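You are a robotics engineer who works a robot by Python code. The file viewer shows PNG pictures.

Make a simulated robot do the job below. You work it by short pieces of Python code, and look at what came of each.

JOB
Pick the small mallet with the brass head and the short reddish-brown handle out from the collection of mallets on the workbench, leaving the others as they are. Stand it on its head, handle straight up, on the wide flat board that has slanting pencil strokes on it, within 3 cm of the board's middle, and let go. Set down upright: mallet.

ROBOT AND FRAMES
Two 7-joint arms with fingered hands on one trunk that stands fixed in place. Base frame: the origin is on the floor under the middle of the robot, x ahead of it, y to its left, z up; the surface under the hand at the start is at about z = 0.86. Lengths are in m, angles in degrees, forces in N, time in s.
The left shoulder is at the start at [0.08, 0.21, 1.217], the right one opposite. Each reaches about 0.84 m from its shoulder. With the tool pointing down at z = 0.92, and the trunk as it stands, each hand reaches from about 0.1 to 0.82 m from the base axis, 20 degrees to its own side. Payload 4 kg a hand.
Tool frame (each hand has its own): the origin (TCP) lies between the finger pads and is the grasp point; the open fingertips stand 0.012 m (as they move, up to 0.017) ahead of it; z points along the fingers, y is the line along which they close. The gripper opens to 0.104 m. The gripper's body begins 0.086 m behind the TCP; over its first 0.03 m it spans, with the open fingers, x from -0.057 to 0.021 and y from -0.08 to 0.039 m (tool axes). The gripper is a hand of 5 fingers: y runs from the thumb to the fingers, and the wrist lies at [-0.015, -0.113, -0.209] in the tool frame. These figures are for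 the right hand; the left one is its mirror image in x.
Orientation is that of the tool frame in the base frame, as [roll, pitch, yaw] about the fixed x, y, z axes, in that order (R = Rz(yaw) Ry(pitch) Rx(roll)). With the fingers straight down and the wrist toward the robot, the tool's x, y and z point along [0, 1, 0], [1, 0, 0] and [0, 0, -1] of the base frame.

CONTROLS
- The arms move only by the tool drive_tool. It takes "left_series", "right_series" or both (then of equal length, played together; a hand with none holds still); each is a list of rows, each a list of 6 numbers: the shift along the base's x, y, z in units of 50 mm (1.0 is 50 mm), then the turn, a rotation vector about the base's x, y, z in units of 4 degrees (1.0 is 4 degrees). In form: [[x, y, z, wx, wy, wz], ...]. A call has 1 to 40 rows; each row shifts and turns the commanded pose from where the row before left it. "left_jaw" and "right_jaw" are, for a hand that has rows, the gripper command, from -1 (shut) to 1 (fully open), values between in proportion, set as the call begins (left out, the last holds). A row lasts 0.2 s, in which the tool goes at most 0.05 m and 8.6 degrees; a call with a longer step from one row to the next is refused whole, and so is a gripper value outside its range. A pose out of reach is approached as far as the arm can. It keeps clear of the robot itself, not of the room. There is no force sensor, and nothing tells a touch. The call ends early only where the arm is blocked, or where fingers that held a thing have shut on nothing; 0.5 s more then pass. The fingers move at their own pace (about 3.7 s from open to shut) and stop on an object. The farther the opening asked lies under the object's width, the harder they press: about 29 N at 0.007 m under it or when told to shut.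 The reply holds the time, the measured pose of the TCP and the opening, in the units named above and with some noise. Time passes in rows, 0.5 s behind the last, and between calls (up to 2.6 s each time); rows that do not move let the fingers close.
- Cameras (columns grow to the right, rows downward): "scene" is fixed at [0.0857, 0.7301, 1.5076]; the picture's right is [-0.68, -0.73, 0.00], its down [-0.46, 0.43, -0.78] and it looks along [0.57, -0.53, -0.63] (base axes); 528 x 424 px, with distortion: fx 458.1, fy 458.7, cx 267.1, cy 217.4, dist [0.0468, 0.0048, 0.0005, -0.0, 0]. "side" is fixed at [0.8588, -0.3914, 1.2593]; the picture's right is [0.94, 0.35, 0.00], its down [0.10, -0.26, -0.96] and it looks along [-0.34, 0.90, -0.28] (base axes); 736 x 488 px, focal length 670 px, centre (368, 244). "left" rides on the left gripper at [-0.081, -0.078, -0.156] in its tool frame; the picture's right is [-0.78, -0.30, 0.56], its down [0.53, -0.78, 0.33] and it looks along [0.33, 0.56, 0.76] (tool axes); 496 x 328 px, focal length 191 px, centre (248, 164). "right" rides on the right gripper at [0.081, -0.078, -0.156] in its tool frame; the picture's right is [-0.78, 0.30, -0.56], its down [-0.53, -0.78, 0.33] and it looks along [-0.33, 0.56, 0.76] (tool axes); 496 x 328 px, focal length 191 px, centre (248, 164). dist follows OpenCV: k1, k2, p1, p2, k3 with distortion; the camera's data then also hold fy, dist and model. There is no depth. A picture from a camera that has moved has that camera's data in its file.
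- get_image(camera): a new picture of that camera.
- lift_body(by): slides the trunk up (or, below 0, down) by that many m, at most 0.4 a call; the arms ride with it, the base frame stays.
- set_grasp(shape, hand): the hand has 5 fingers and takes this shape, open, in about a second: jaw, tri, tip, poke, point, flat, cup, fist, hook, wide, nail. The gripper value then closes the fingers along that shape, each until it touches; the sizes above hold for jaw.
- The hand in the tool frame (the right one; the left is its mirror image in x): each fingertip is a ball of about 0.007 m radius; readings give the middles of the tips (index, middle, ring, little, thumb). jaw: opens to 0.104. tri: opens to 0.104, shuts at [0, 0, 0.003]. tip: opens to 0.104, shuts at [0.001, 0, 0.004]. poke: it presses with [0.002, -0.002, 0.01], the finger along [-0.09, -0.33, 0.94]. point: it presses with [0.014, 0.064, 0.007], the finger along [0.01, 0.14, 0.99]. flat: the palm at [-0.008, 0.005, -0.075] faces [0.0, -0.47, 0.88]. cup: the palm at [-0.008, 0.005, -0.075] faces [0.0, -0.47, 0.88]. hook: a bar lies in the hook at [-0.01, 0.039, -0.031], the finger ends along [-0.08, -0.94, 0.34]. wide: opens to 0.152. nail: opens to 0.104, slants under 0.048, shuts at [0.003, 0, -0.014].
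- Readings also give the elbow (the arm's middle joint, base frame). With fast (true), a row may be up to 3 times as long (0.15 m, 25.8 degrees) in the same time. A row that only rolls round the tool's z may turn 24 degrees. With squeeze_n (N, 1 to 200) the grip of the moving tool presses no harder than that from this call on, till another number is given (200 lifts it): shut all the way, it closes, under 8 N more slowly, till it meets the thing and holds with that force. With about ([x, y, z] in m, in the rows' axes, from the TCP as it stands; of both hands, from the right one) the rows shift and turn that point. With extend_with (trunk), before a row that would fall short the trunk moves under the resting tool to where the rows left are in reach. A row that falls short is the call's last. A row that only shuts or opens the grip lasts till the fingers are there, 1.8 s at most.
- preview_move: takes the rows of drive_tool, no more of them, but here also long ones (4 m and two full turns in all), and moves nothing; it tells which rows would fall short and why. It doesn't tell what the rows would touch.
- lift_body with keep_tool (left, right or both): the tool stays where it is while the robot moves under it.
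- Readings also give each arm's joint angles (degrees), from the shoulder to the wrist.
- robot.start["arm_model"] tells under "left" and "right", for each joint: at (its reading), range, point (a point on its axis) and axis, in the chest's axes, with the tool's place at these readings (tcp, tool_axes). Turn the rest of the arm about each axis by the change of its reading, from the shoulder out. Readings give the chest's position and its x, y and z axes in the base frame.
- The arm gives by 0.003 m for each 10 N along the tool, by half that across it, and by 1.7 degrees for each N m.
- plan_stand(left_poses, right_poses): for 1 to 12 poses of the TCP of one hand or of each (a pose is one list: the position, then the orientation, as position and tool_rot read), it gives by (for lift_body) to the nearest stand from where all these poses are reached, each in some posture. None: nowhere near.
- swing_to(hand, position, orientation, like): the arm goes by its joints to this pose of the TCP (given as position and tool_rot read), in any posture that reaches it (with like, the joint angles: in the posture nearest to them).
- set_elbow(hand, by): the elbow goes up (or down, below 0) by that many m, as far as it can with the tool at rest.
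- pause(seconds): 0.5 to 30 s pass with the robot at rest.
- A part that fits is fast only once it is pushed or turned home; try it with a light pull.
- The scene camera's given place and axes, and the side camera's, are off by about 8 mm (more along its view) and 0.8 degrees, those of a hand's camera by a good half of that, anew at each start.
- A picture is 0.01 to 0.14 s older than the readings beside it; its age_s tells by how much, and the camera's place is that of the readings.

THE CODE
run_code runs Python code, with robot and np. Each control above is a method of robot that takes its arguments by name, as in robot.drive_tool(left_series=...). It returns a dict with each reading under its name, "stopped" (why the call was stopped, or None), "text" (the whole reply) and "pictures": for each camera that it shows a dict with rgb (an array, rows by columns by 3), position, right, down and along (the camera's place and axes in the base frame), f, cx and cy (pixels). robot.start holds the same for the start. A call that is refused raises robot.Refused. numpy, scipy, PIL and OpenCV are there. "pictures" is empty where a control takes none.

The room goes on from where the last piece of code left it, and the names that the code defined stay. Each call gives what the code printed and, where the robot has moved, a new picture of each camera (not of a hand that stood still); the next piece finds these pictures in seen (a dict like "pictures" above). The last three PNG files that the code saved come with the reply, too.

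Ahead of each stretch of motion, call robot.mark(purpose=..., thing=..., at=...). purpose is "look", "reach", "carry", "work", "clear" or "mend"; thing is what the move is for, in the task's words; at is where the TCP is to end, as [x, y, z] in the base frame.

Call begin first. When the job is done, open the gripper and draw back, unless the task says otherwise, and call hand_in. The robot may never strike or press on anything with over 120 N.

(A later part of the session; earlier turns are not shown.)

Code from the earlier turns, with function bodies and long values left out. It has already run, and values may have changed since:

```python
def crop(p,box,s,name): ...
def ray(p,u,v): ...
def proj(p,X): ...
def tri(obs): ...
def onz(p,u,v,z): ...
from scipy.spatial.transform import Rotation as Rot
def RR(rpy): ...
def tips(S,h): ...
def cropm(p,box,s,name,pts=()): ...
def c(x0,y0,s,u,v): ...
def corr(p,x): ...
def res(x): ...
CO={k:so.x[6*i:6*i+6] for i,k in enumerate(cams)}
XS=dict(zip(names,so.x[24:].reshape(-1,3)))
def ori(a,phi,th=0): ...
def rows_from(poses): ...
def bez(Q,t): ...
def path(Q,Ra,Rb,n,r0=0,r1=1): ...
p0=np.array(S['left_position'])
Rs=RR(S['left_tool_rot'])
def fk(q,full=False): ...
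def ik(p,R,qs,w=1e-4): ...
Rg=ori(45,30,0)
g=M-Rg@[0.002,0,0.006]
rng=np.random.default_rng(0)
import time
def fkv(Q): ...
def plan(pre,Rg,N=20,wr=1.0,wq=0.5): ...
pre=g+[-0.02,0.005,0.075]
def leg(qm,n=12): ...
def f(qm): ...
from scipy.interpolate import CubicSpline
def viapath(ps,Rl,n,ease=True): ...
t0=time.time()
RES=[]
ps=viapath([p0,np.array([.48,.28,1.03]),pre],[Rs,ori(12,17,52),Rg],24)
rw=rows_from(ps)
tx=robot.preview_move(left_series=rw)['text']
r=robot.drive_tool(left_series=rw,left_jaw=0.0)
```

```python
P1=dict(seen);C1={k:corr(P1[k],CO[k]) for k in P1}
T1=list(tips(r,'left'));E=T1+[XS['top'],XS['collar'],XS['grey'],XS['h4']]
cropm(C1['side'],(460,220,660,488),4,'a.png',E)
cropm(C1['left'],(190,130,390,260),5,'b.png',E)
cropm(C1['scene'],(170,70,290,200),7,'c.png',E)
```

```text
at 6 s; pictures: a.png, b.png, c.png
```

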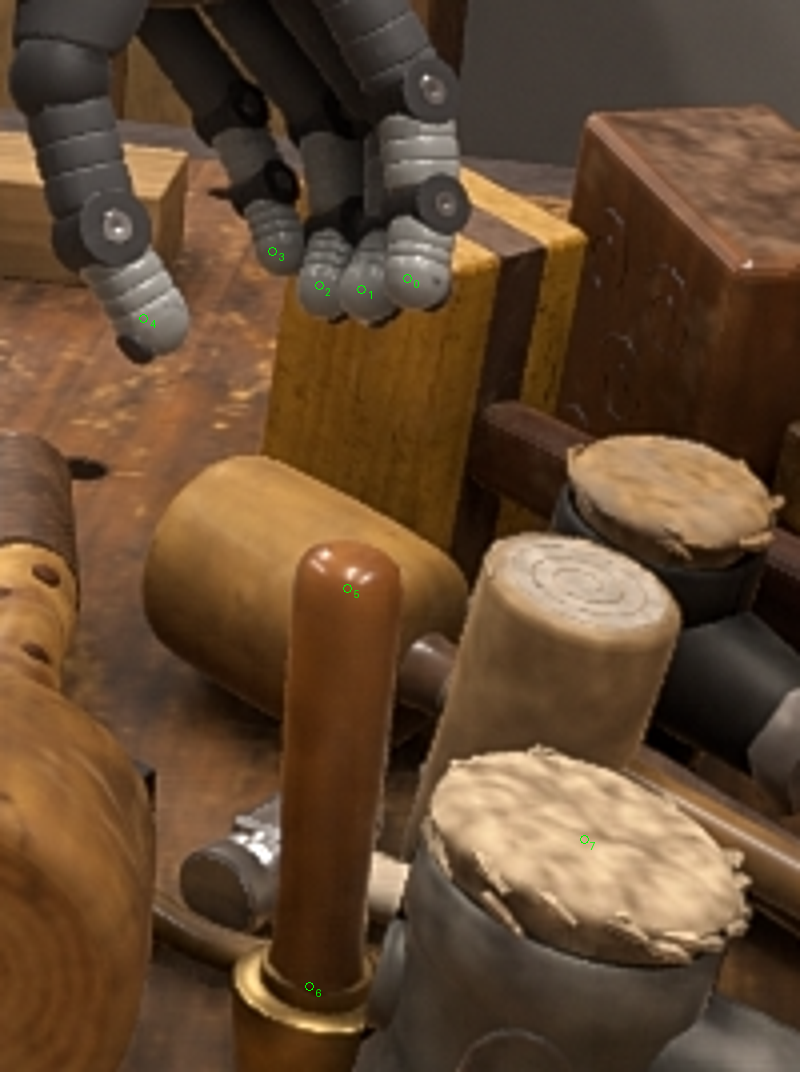

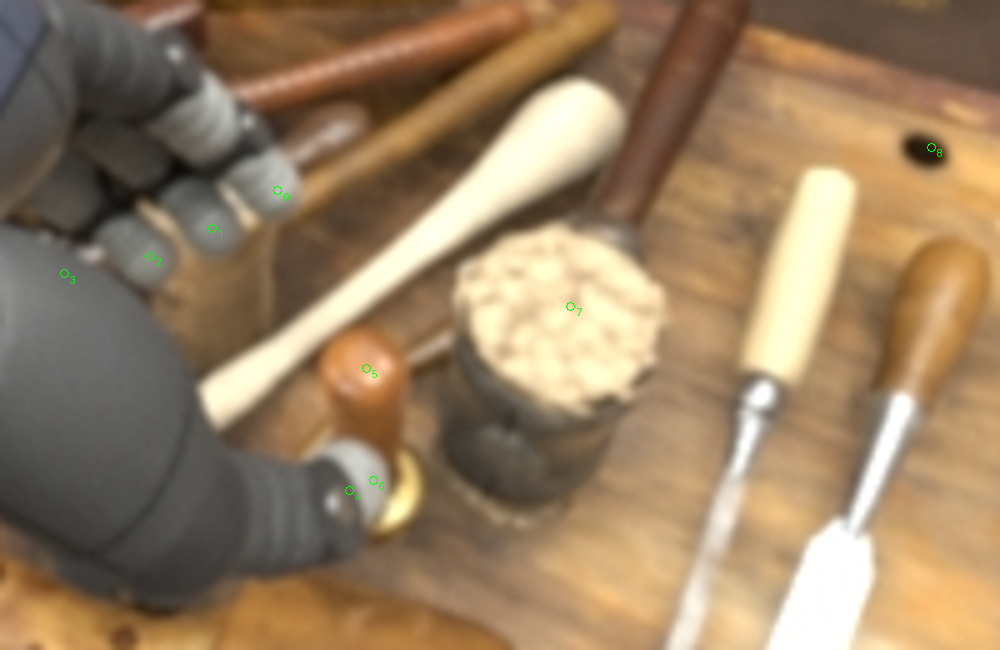

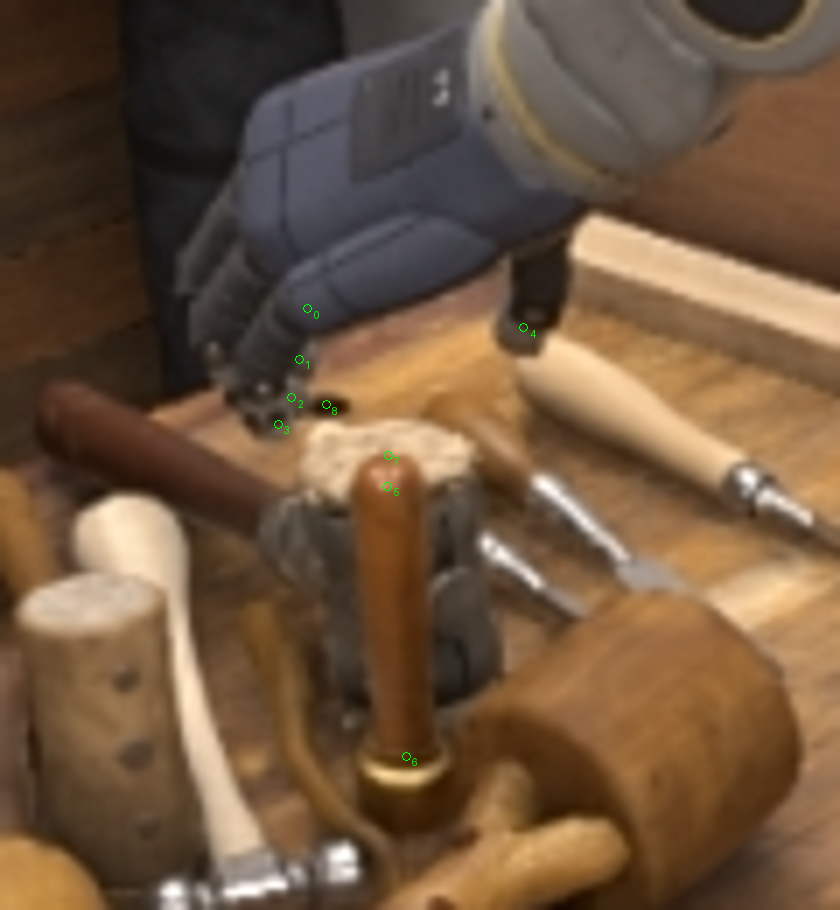

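```python
cur=np.array([0.7930,0.1914,1.0518])
M=np.array([0.8147,0.1868,0.968]);g=M-Rg@[0.002,0,0.004]
rw=rows_from(path([cur,g+[0,0,0.05],g],Rg,Rg,7))
tx=robot.preview_move(left_series=rw)['text'];print(tx)
assert 'every row' in tx
robot.mark(purpose='reach',thing='small mallet with the brass head',at=g.round(4).tolist())
r=robot.drive_tool(left_series=rw)
print(r['text']);print(g)
def look(cs=('scene','side','left')):
    return {k:corr(robot.get_image(camera=k)['pictures'][k],CO[k]) for k in cs}
C2=look();E=list(tips(r,'left'))+[XS['top'],XS['collar'],M]
cropm(C2['side'],(460,280,660,488),5,'a.png',E)
cropm(C2['left'],(190,130,340,260),6,'b.png',E)
cropm(C2['scene'],(170,80,290,200),7,'c.png',E)
```

```text
every row is in reach
left fingertips at the last pose, as now bent (base frame): [[0.842, 0.205, 0.972], [0.832, 0.216, 0.964], [0.822, 0.228, 0.959], [0.808, 0.242, 0.962], [0.792, 0.163, 0.97]]
time_s: 7.7
left_position: [0.8141, 0.186, 0.9727]
left_tool_rot: [179.9, 29.8, 135.2]
left_grip_width: 0.0514
left_shape: jaw
left_fingertips: [[-0.0069, 0.0324, 0.0044], [0.0113, 0.0336, 0.0036], [0.027, 0.0342, -0.0002], [0.043, 0.0356, -0.0117], [-0.0004, -0.0336, 0.0024]]
left_joint angles: [-16.5, 84.0, 94.7, 28.3, -90.9, -36.1, 43.1]
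left_elbow: [0.36, 0.1052, 1.1891]
right_position: [0.5841, 0.018, 1.1847]
right_tool_rot: [-179.8, 0.1, 90.0]
right_grip_width: 0.1038
right_shape: jaw
right_fingertips: [[0.0056, 0.058, 0.0026], [-0.0106, 0.0593, 0.0047], [-0.028, 0.0586, -0.0006], [-0.0423, 0.0576, -0.0192], [-0.0007, -0.0591, 0.0016]]
right_joint angles: [-11.7, 82.8, -29.5, 67.7, 15.4, -112.0, 35.8]
right_elbow: [0.3729, -0.1619, 1.1639]
left joints allow a turn about the tool's z of: [0.0, -20.0]
trunk travel left (down, up): [-0.592, 0.248]
chest position: [0.004, 0.001, 1.2168]
chest axes: [[1.0, 0.0, -0.0037], [0.0, 1.0, -0.0003], [0.0037, 0.0003, 1.0]]
[0.81451053 0.18698947 0.9724641 ]
at 8 s; pictures: scene, left, side, a.png, b.png, c.png
```

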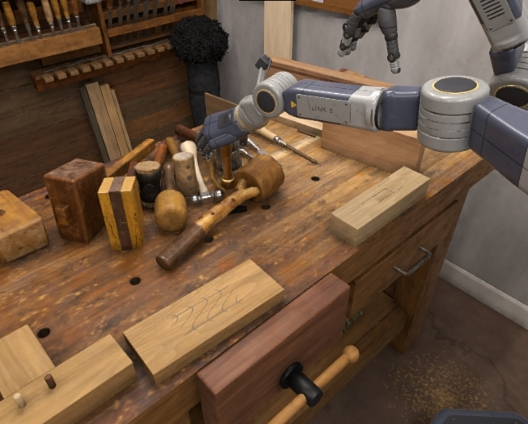

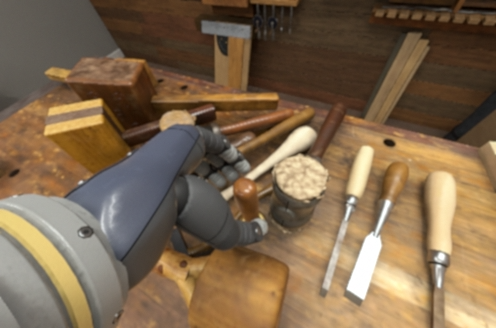

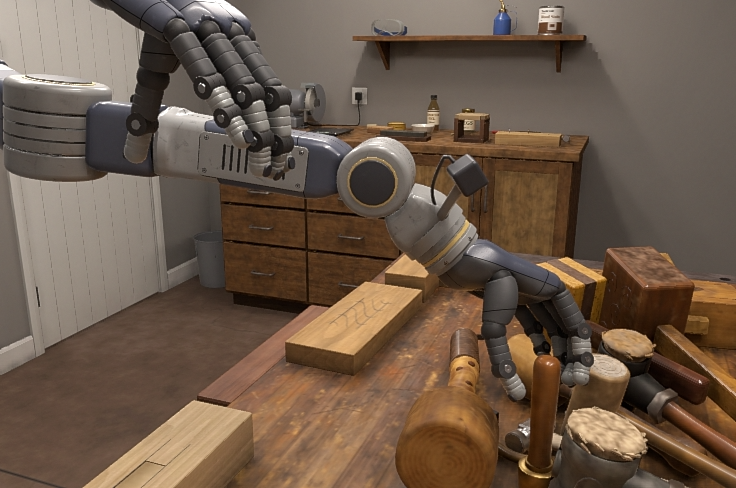

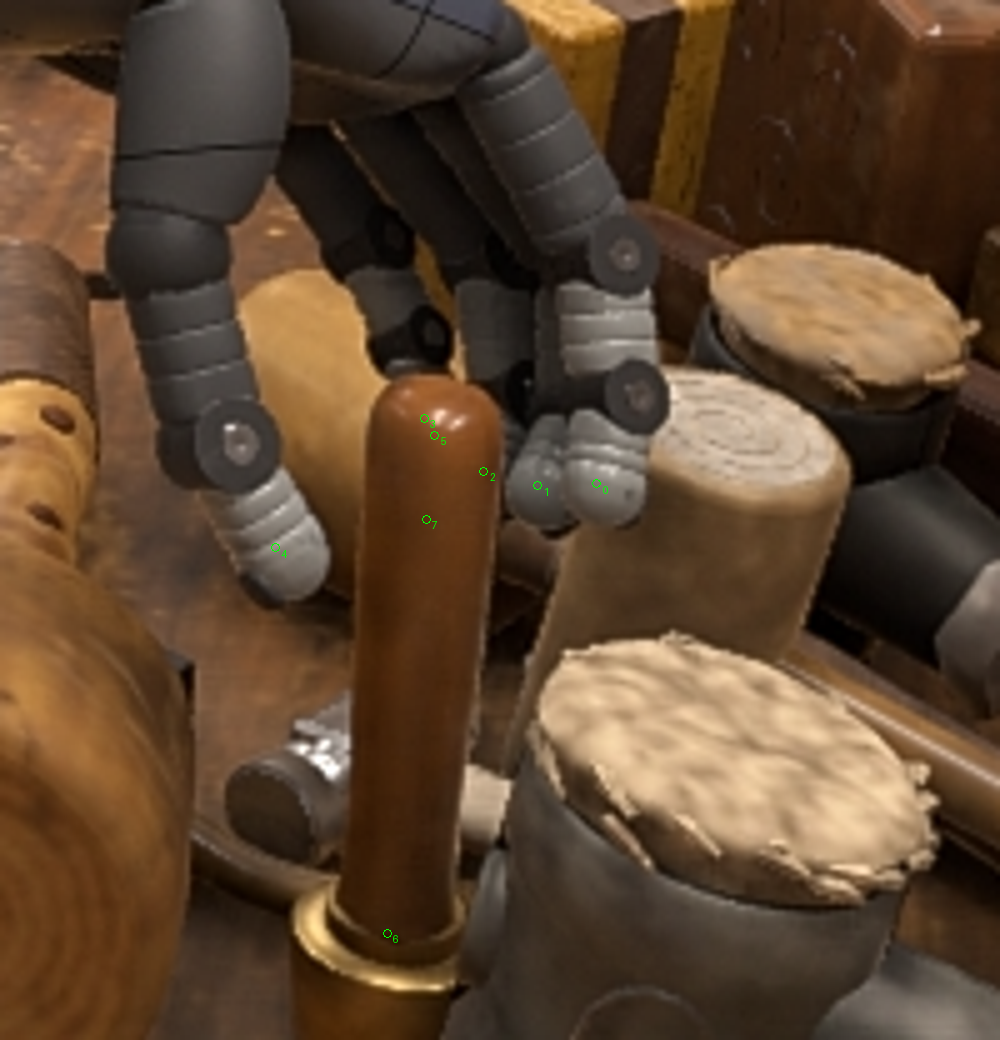

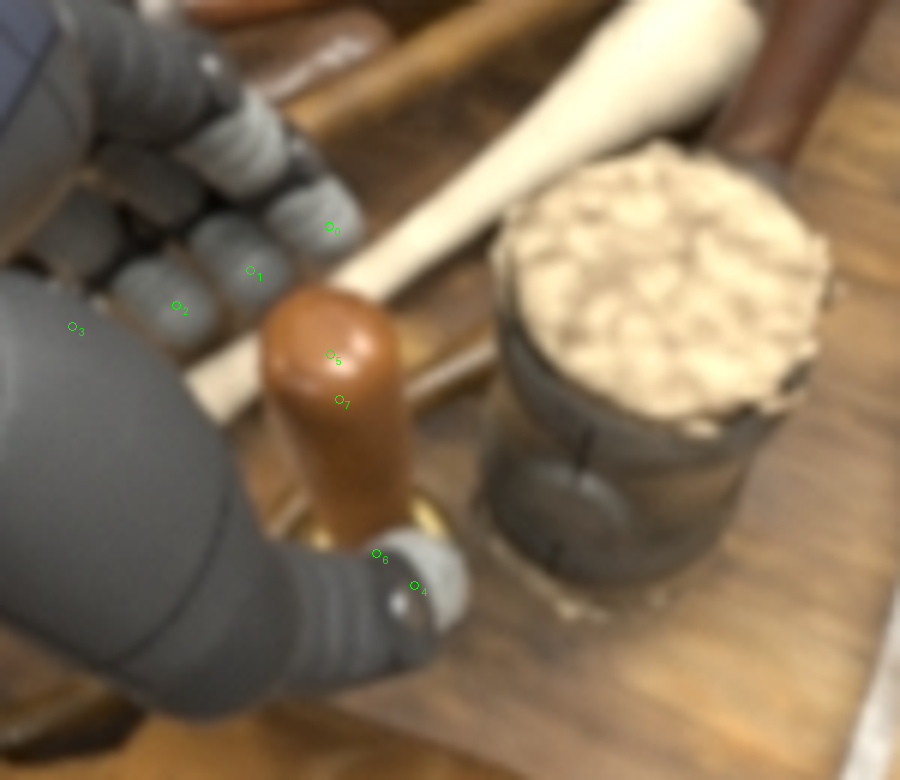

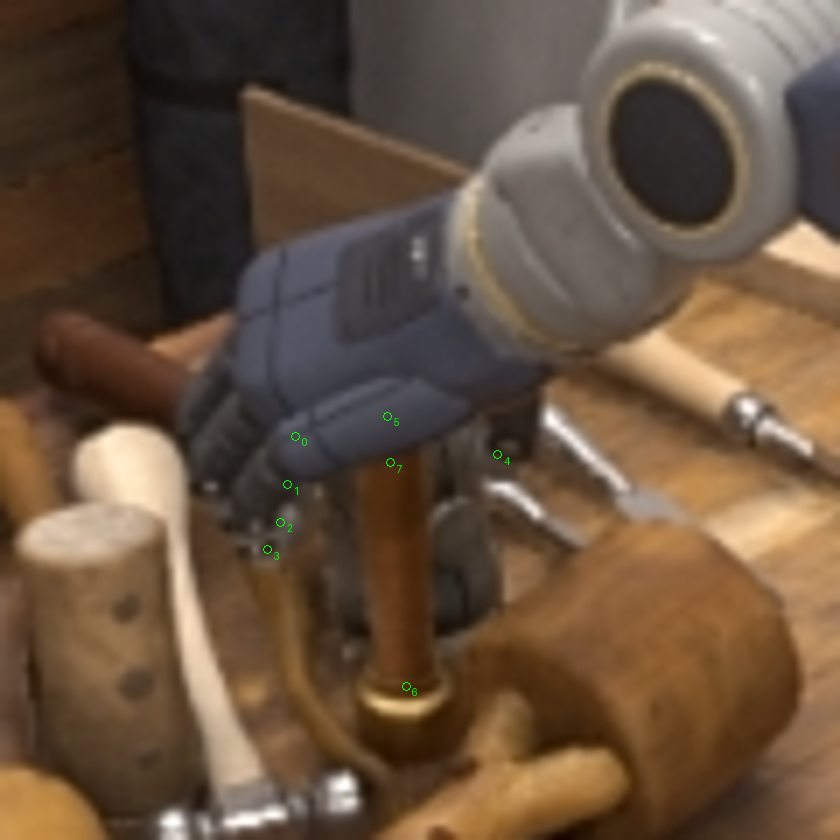

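```python
robot.mark(purpose='reach',thing='small mallet with the brass head',at=g.round(4).tolist())
r=robot.drive_tool(left_series=[[0]*6],left_jaw=-1,squeeze_n=14)
print({k:v for k,v in r.items() if k.startswith('left') or k in('stopped','time_s')})
def show(r,bs=(460,280,660,488),bc=(170,80,290,200),extra=()):
    C2=look();E=list(tips(r,'left'))+list(extra)
    cropm(C2['side'],bs,5,'a.png',E);cropm(C2['left'],(190,130,340,260),6,'b.png',E);cropm(C2['scene'],bc,6,'c.png',E)
    return C2
C3=show(r,extra=[XS['top'],XS['collar']])
```

```text
{'stopped': None, 'time_s': 9.9, 'left_position': [0.8146, 0.1855, 0.9713], 'left_tool_rot': [179.7, 29.8, 134.9], 'left_grip_width': 0.0149, 'left_shape': 'jaw', 'left_fingertips': [[-0.0057, 0.0154, 0.0038], [0.0117, 0.0135, 0.0037], [0.0271, 0.0079, 0.0], [0.0415, 0.0102, -0.0123], [0.0, -0.0166, 0.0026]], 'left_joint angles': [-16.7, 84.1, 94.8, 28.8, -90.8, -36.0, 42.7], 'left_elbow': [0.359, 0.1012, 1.1883], "left joints allow a turn about the tool's z of": [0.0, -20.0]}
at 10 s; pictures: scene, left, side, a.png, b.png, c.png
```

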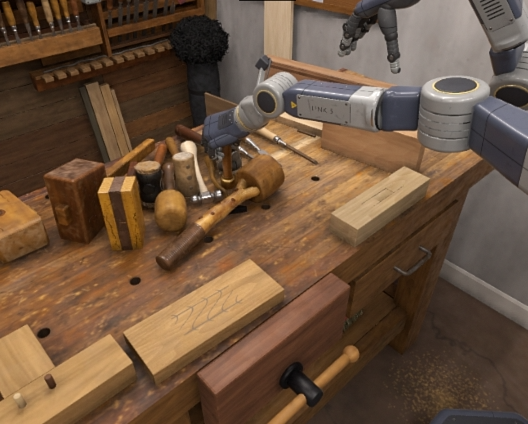

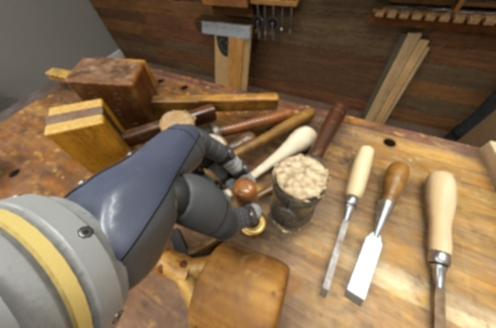

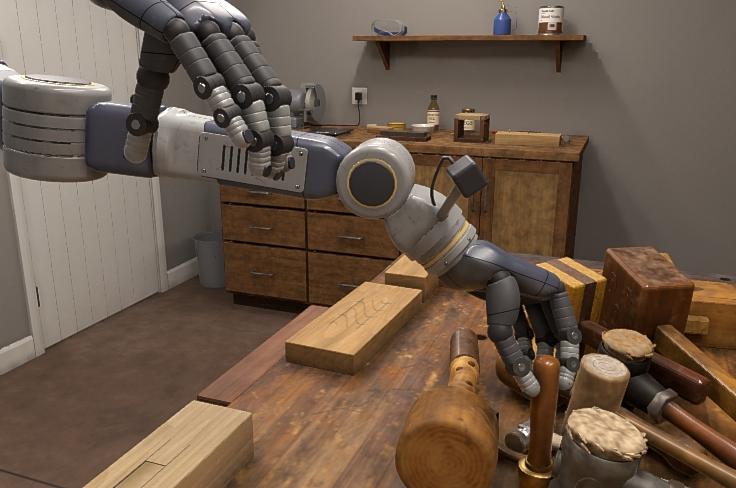

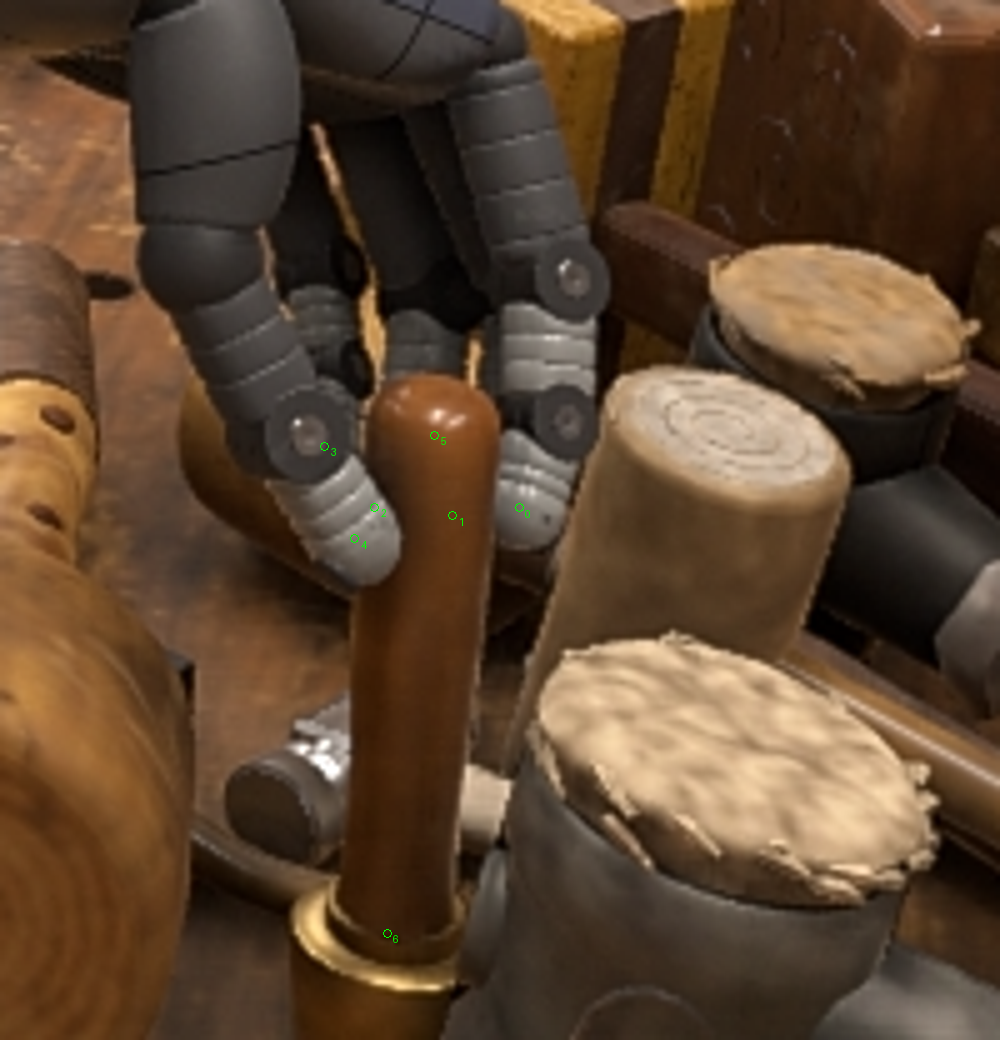

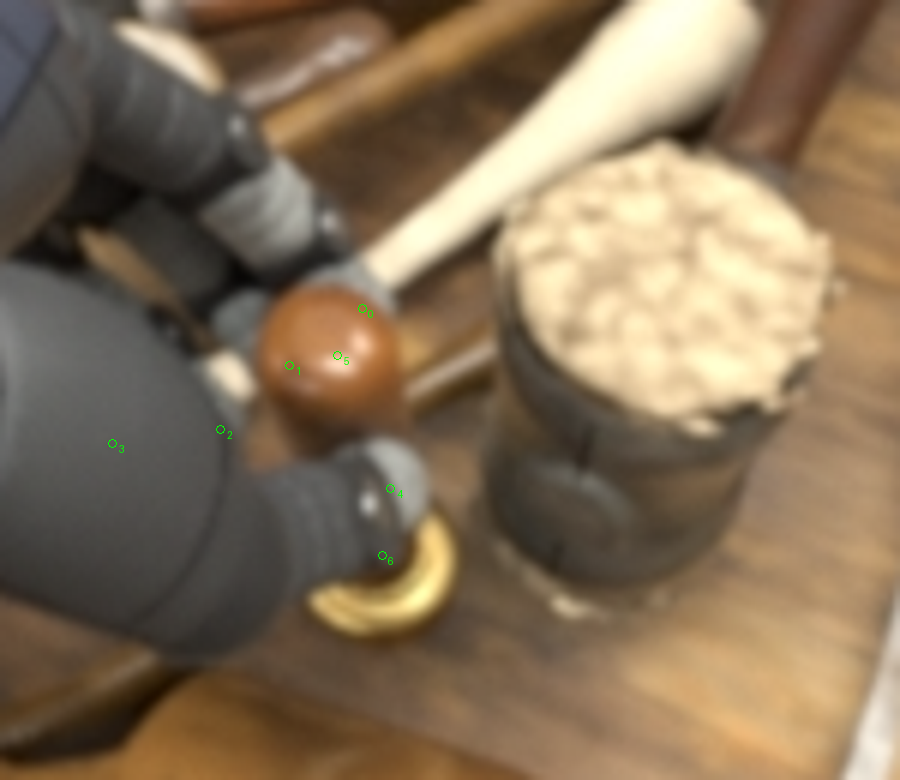

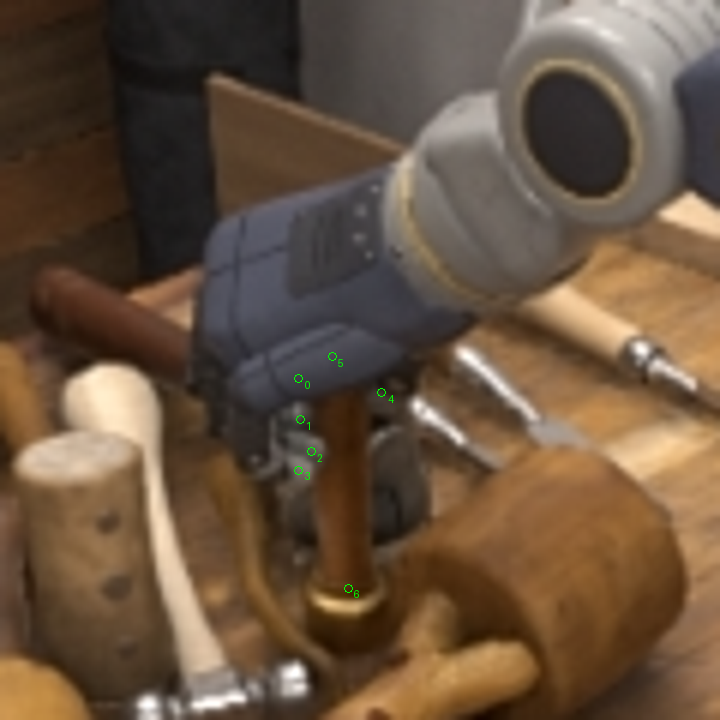

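```python
BM=np.mean([XS[n] for n in 'ABCD'],0)
up=g+[0,0,0.125]
place=np.array([BM[0],BM[1],g[2]+BM[2]-0.8595]);hov=place+[0,0,0.025]
for a in (45,60,75,90):
    Rp=ori(a,30)
    ps=path([g,up],Rg,Rg,8)+path([up,up+[-.1,.09,.03],hov+[0.02,-0.02,.11],hov],Rg,Rp,18,0,.9)[1:]+path([hov,place],Rp,Rp,4)[1:]
    print(a,robot.preview_move(left_series=rows_from(ps))['text'].split('\n')[0])
robot.mark(purpose='carry',thing='small mallet with the brass head',at=place.round(4).tolist())
r=robot.drive_tool(left_series=rows_from(path([g,up],Rg,Rg,9)))
print({k:v for k,v in r.items() if k.startswith('left') or k in('stopped','time_s')})
C4=show(r,(470,180,670,400),(170,50,290,200),extra=[XS['top']+up-g,XS['collar']+up-g])
```

```text
45 every row is in reach
60 every row is in reach
75 every row is in reach
90 every row is in reach
{'stopped': None, 'time_s': 12.8, 'left_position': [0.8137, 0.187, 1.0986], 'left_tool_rot': [179.8, 29.7, 135.1], 'left_grip_width': 0.0142, 'left_shape': 'jaw', 'left_fingertips': [[-0.0055, 0.0143, 0.0043], [0.0117, 0.0135, 0.0037], [0.0271, 0.0079, 0.0], [0.0415, 0.0102, -0.0123], [0.0, -0.0166, 0.0026]], 'left_joint angles': [-17.2, 96.4, 91.2, 30.0, -93.2, -48.5, 42.1], 'left_elbow': [0.3597, 0.1035, 1.2499], "left joints allow a turn about the tool's z of": [80.0, -20.0]}
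at 13 s; pictures: scene, left, side, a.png, b.png, c.png
```

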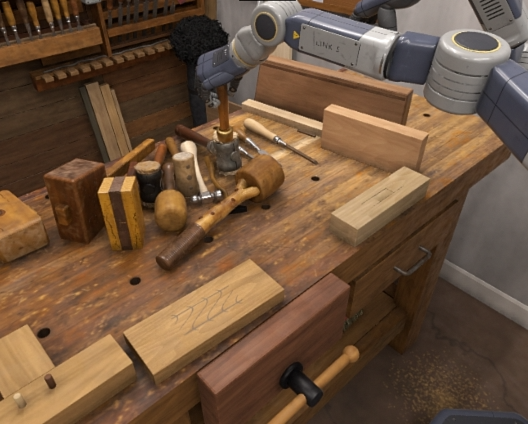

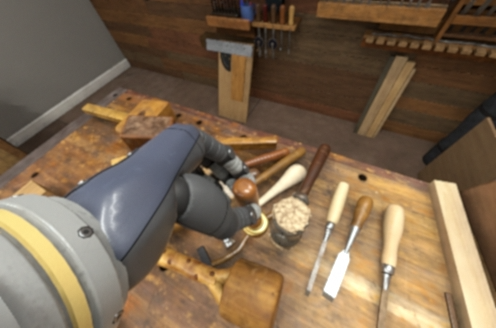

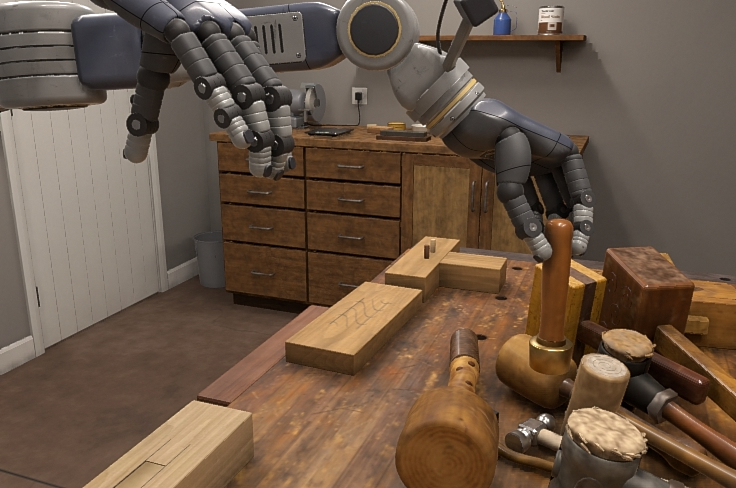

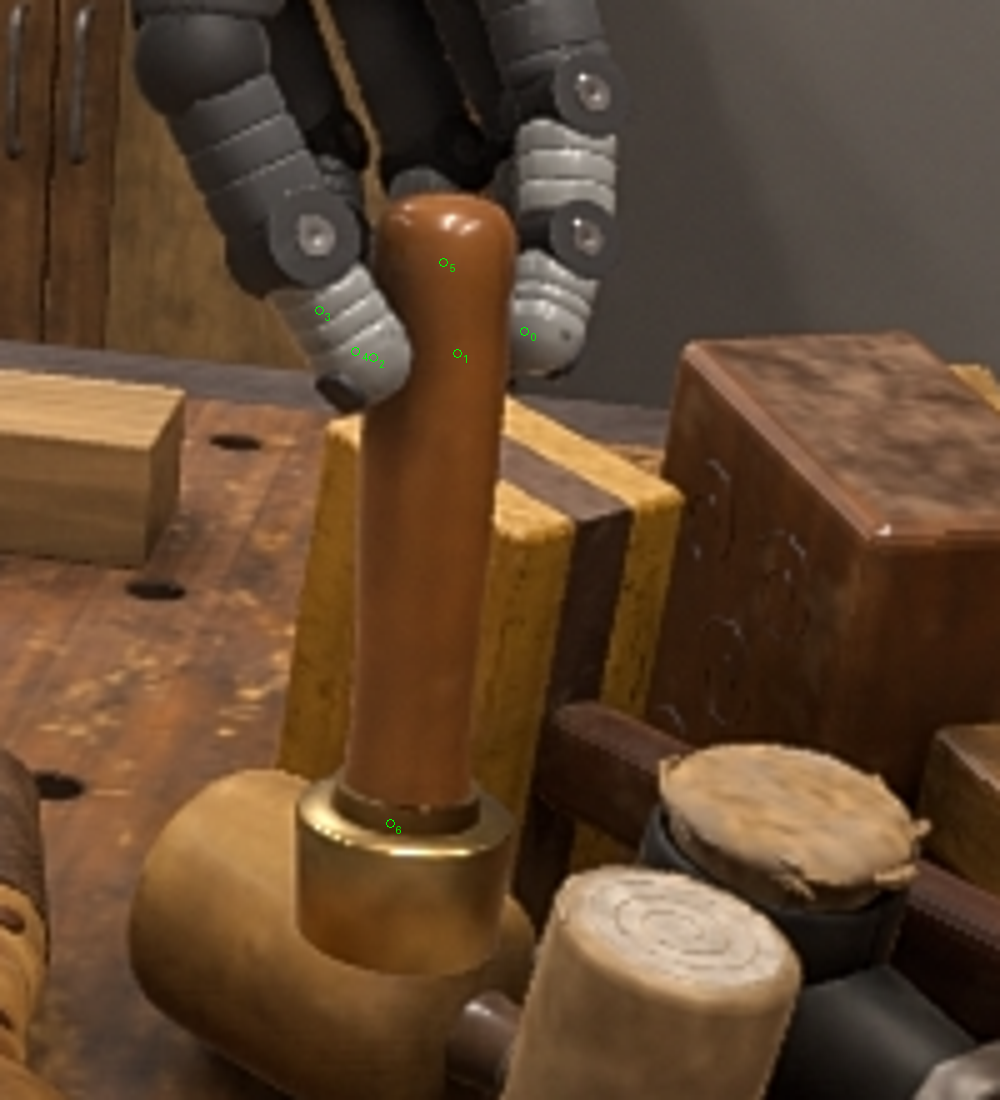

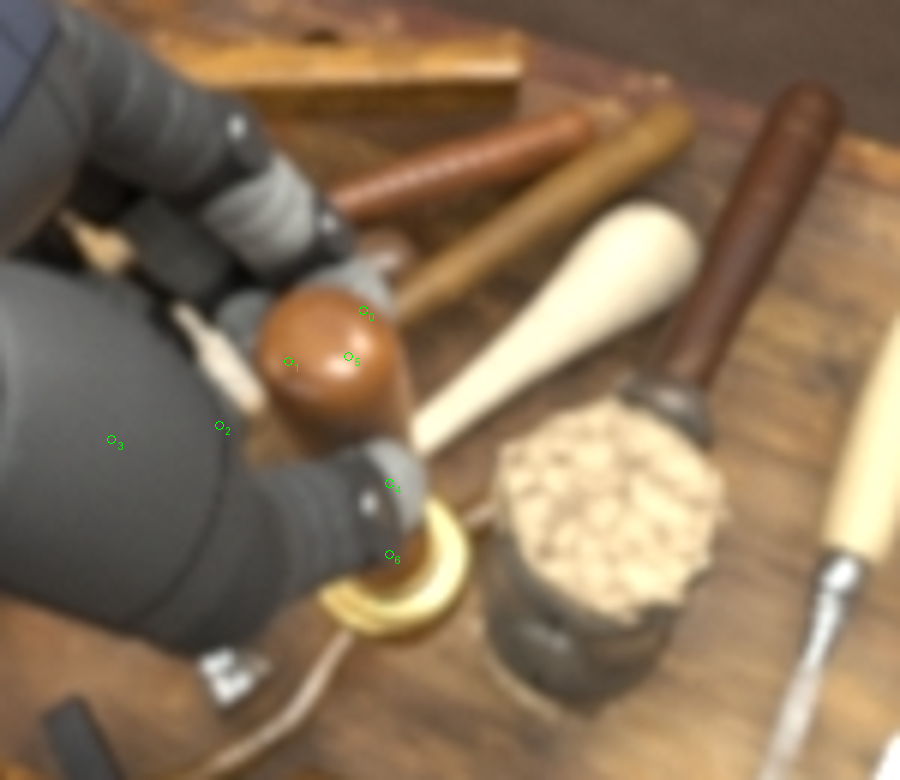

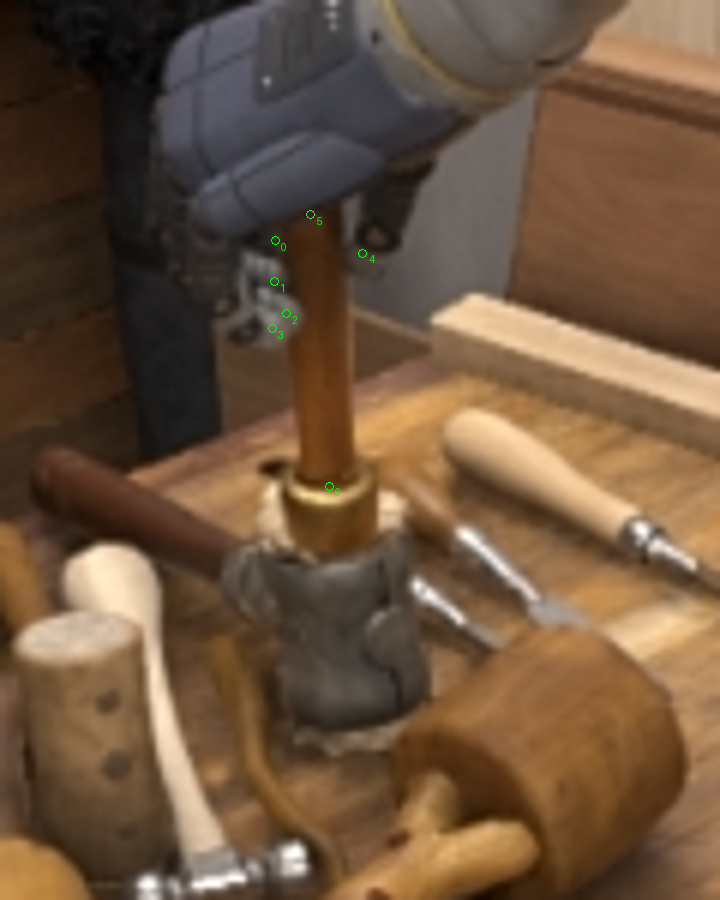

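```python
Rp=ori(70,30);hov=place+[0,0,0.02]
ps=path([up,up+[-.1,.09,.03],hov+[0.02,-0.02,.11],hov],Rg,Rp,20,0,.9)
rw=rows_from(ps)
assert 'every row' in robot.preview_move(left_series=rw)['text']
robot.mark(purpose='carry',thing='small mallet with the brass head',at=place.round(4).tolist())
r=robot.drive_tool(left_series=rw)
print({k:v for k,v in r.items() if k.startswith('left') or k in('stopped','time_s')},hov)
C5=show(r,(280,160,440,360),(120,180,280,360),extra=[XS['top']+hov-g,XS['collar']+hov-g,BM+[0,0,.02],BM])
```

```text
{'stopped': None, 'time_s': 17.2, 'left_position': [0.525, 0.466, 1.0197], 'left_tool_rot': [-179.9, 30.1, 159.9], 'left_grip_width': 0.0143, 'left_shape': 'jaw', 'left_fingertips': [[-0.0055, 0.0143, 0.0043], [0.0117, 0.0135, 0.0037], [0.0271, 0.0079, 0.0], [0.0415, 0.0102, -0.0123], [0.0, -0.0166, 0.0026]], 'left_joint angles': [-16.5, 99.1, 102.1, 101.6, -52.9, -50.2, -24.1], 'left_elbow': [0.3574, 0.1077, 1.2698], "left joints allow a turn about the tool's z of": [170.0, -160.0]} [0.52645233 0.46425406 1.02023215]
at 17 s; pictures: scene, left, side, a.png, b.png, c.png
```

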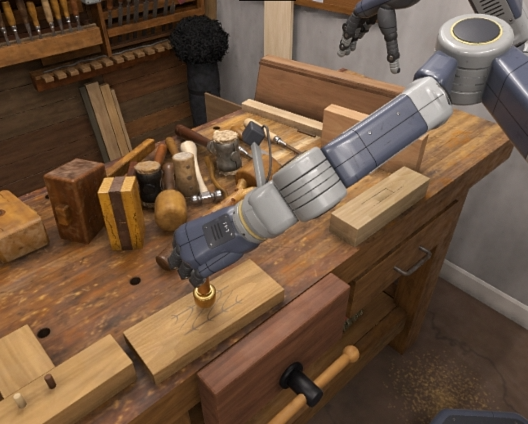

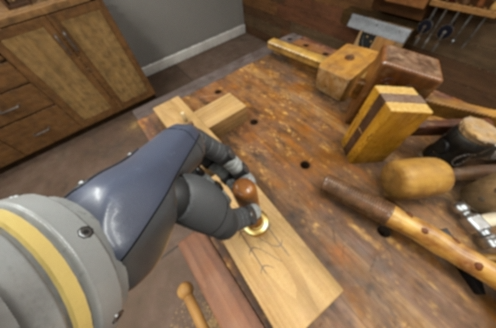

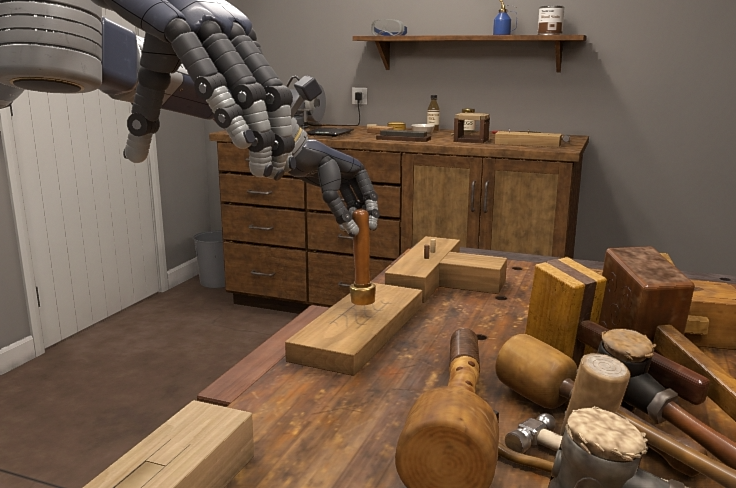

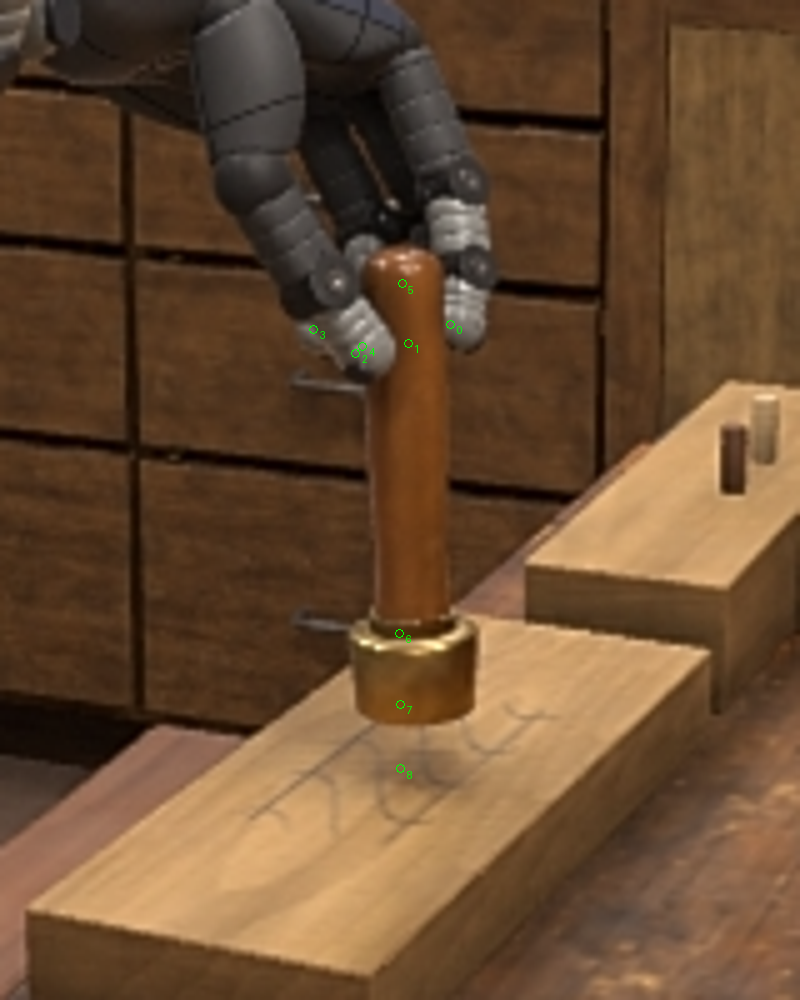

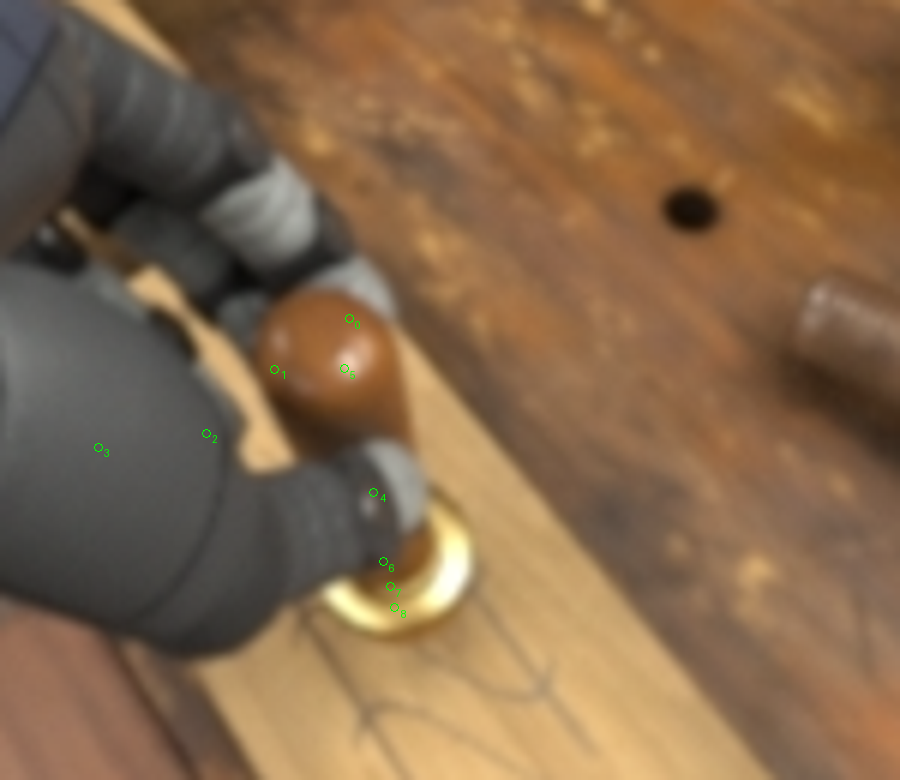

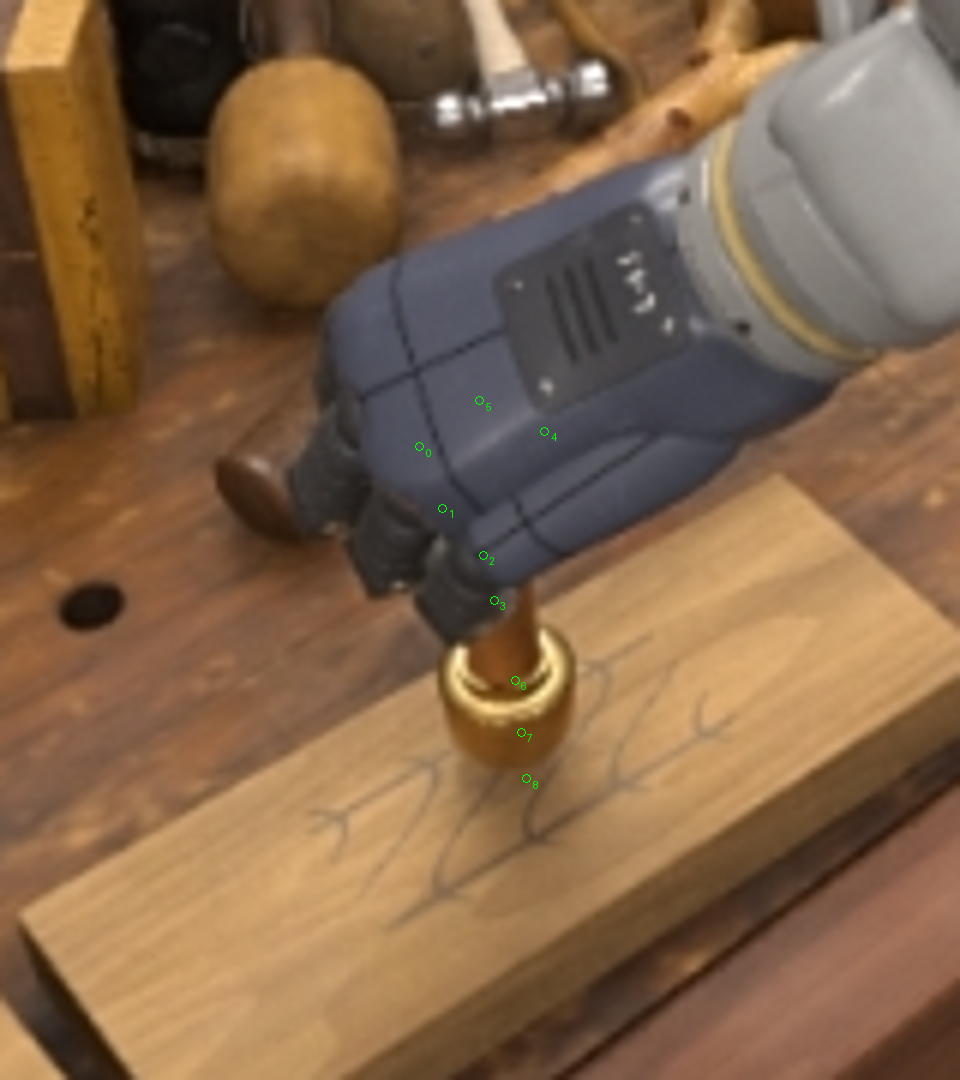

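```python
b,e=tri([(C5['side'],*c(280,160,5,415,703)),(C5['scene'],*c(120,180,6,512,725))]);print(b,e,b-BM)
dz=float(np.clip(b[2]-BM[2],0.019,0.022))+0.0008
Rp2=Rot.from_rotvec(np.radians([-0.3,1.7,0])).as_matrix()@Rp
pl=hov+[-0.001,0,-dz]
robot.mark(purpose='carry',thing='small mallet with the brass head',at=pl.round(4).tolist())
r=robot.drive_tool(left_series=rows_from(path([hov,pl],Rp,Rp2,6,0,.75)))
print({k:v for k,v in r.items() if k.startswith('left') or k in('stopped','time_s')},pl)
C6=show(r,(280,160,440,360),(120,180,280,360),extra=[BM+[0,0,.1254],BM+[0,0,.022],BM])
```

```text
[0.5303 0.4649 0.9078] [np.float64(0.0004), np.float64(0.0004)] [0.00384767 0.00064594 0.02053195]
{'stopped': None, 'time_s': 18.7, 'left_position': [0.5238, 0.4641, 1.0031], 'left_tool_rot': [-178.9, 28.9, 160.4], 'left_grip_width': 0.0146, 'left_shape': 'jaw', 'left_fingertips': [[-0.0055, 0.0143, 0.0043], [0.0117, 0.0135, 0.0037], [0.0271, 0.0079, 0.0], [0.0415, 0.0102, -0.0123], [0.0, -0.0166, 0.0026]], 'left_joint angles': [-16.3, 96.8, 103.4, 100.6, -52.3, -49.5, -23.6], 'left_elbow': [0.3592, 0.1108, 1.2597], "left joints allow a turn about the tool's z of": [170.0, -160.0]} [0.52545233 0.46425406 0.99890021]
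at 19 s; pictures: scene, left, side, a.png, b.png, c.png
```

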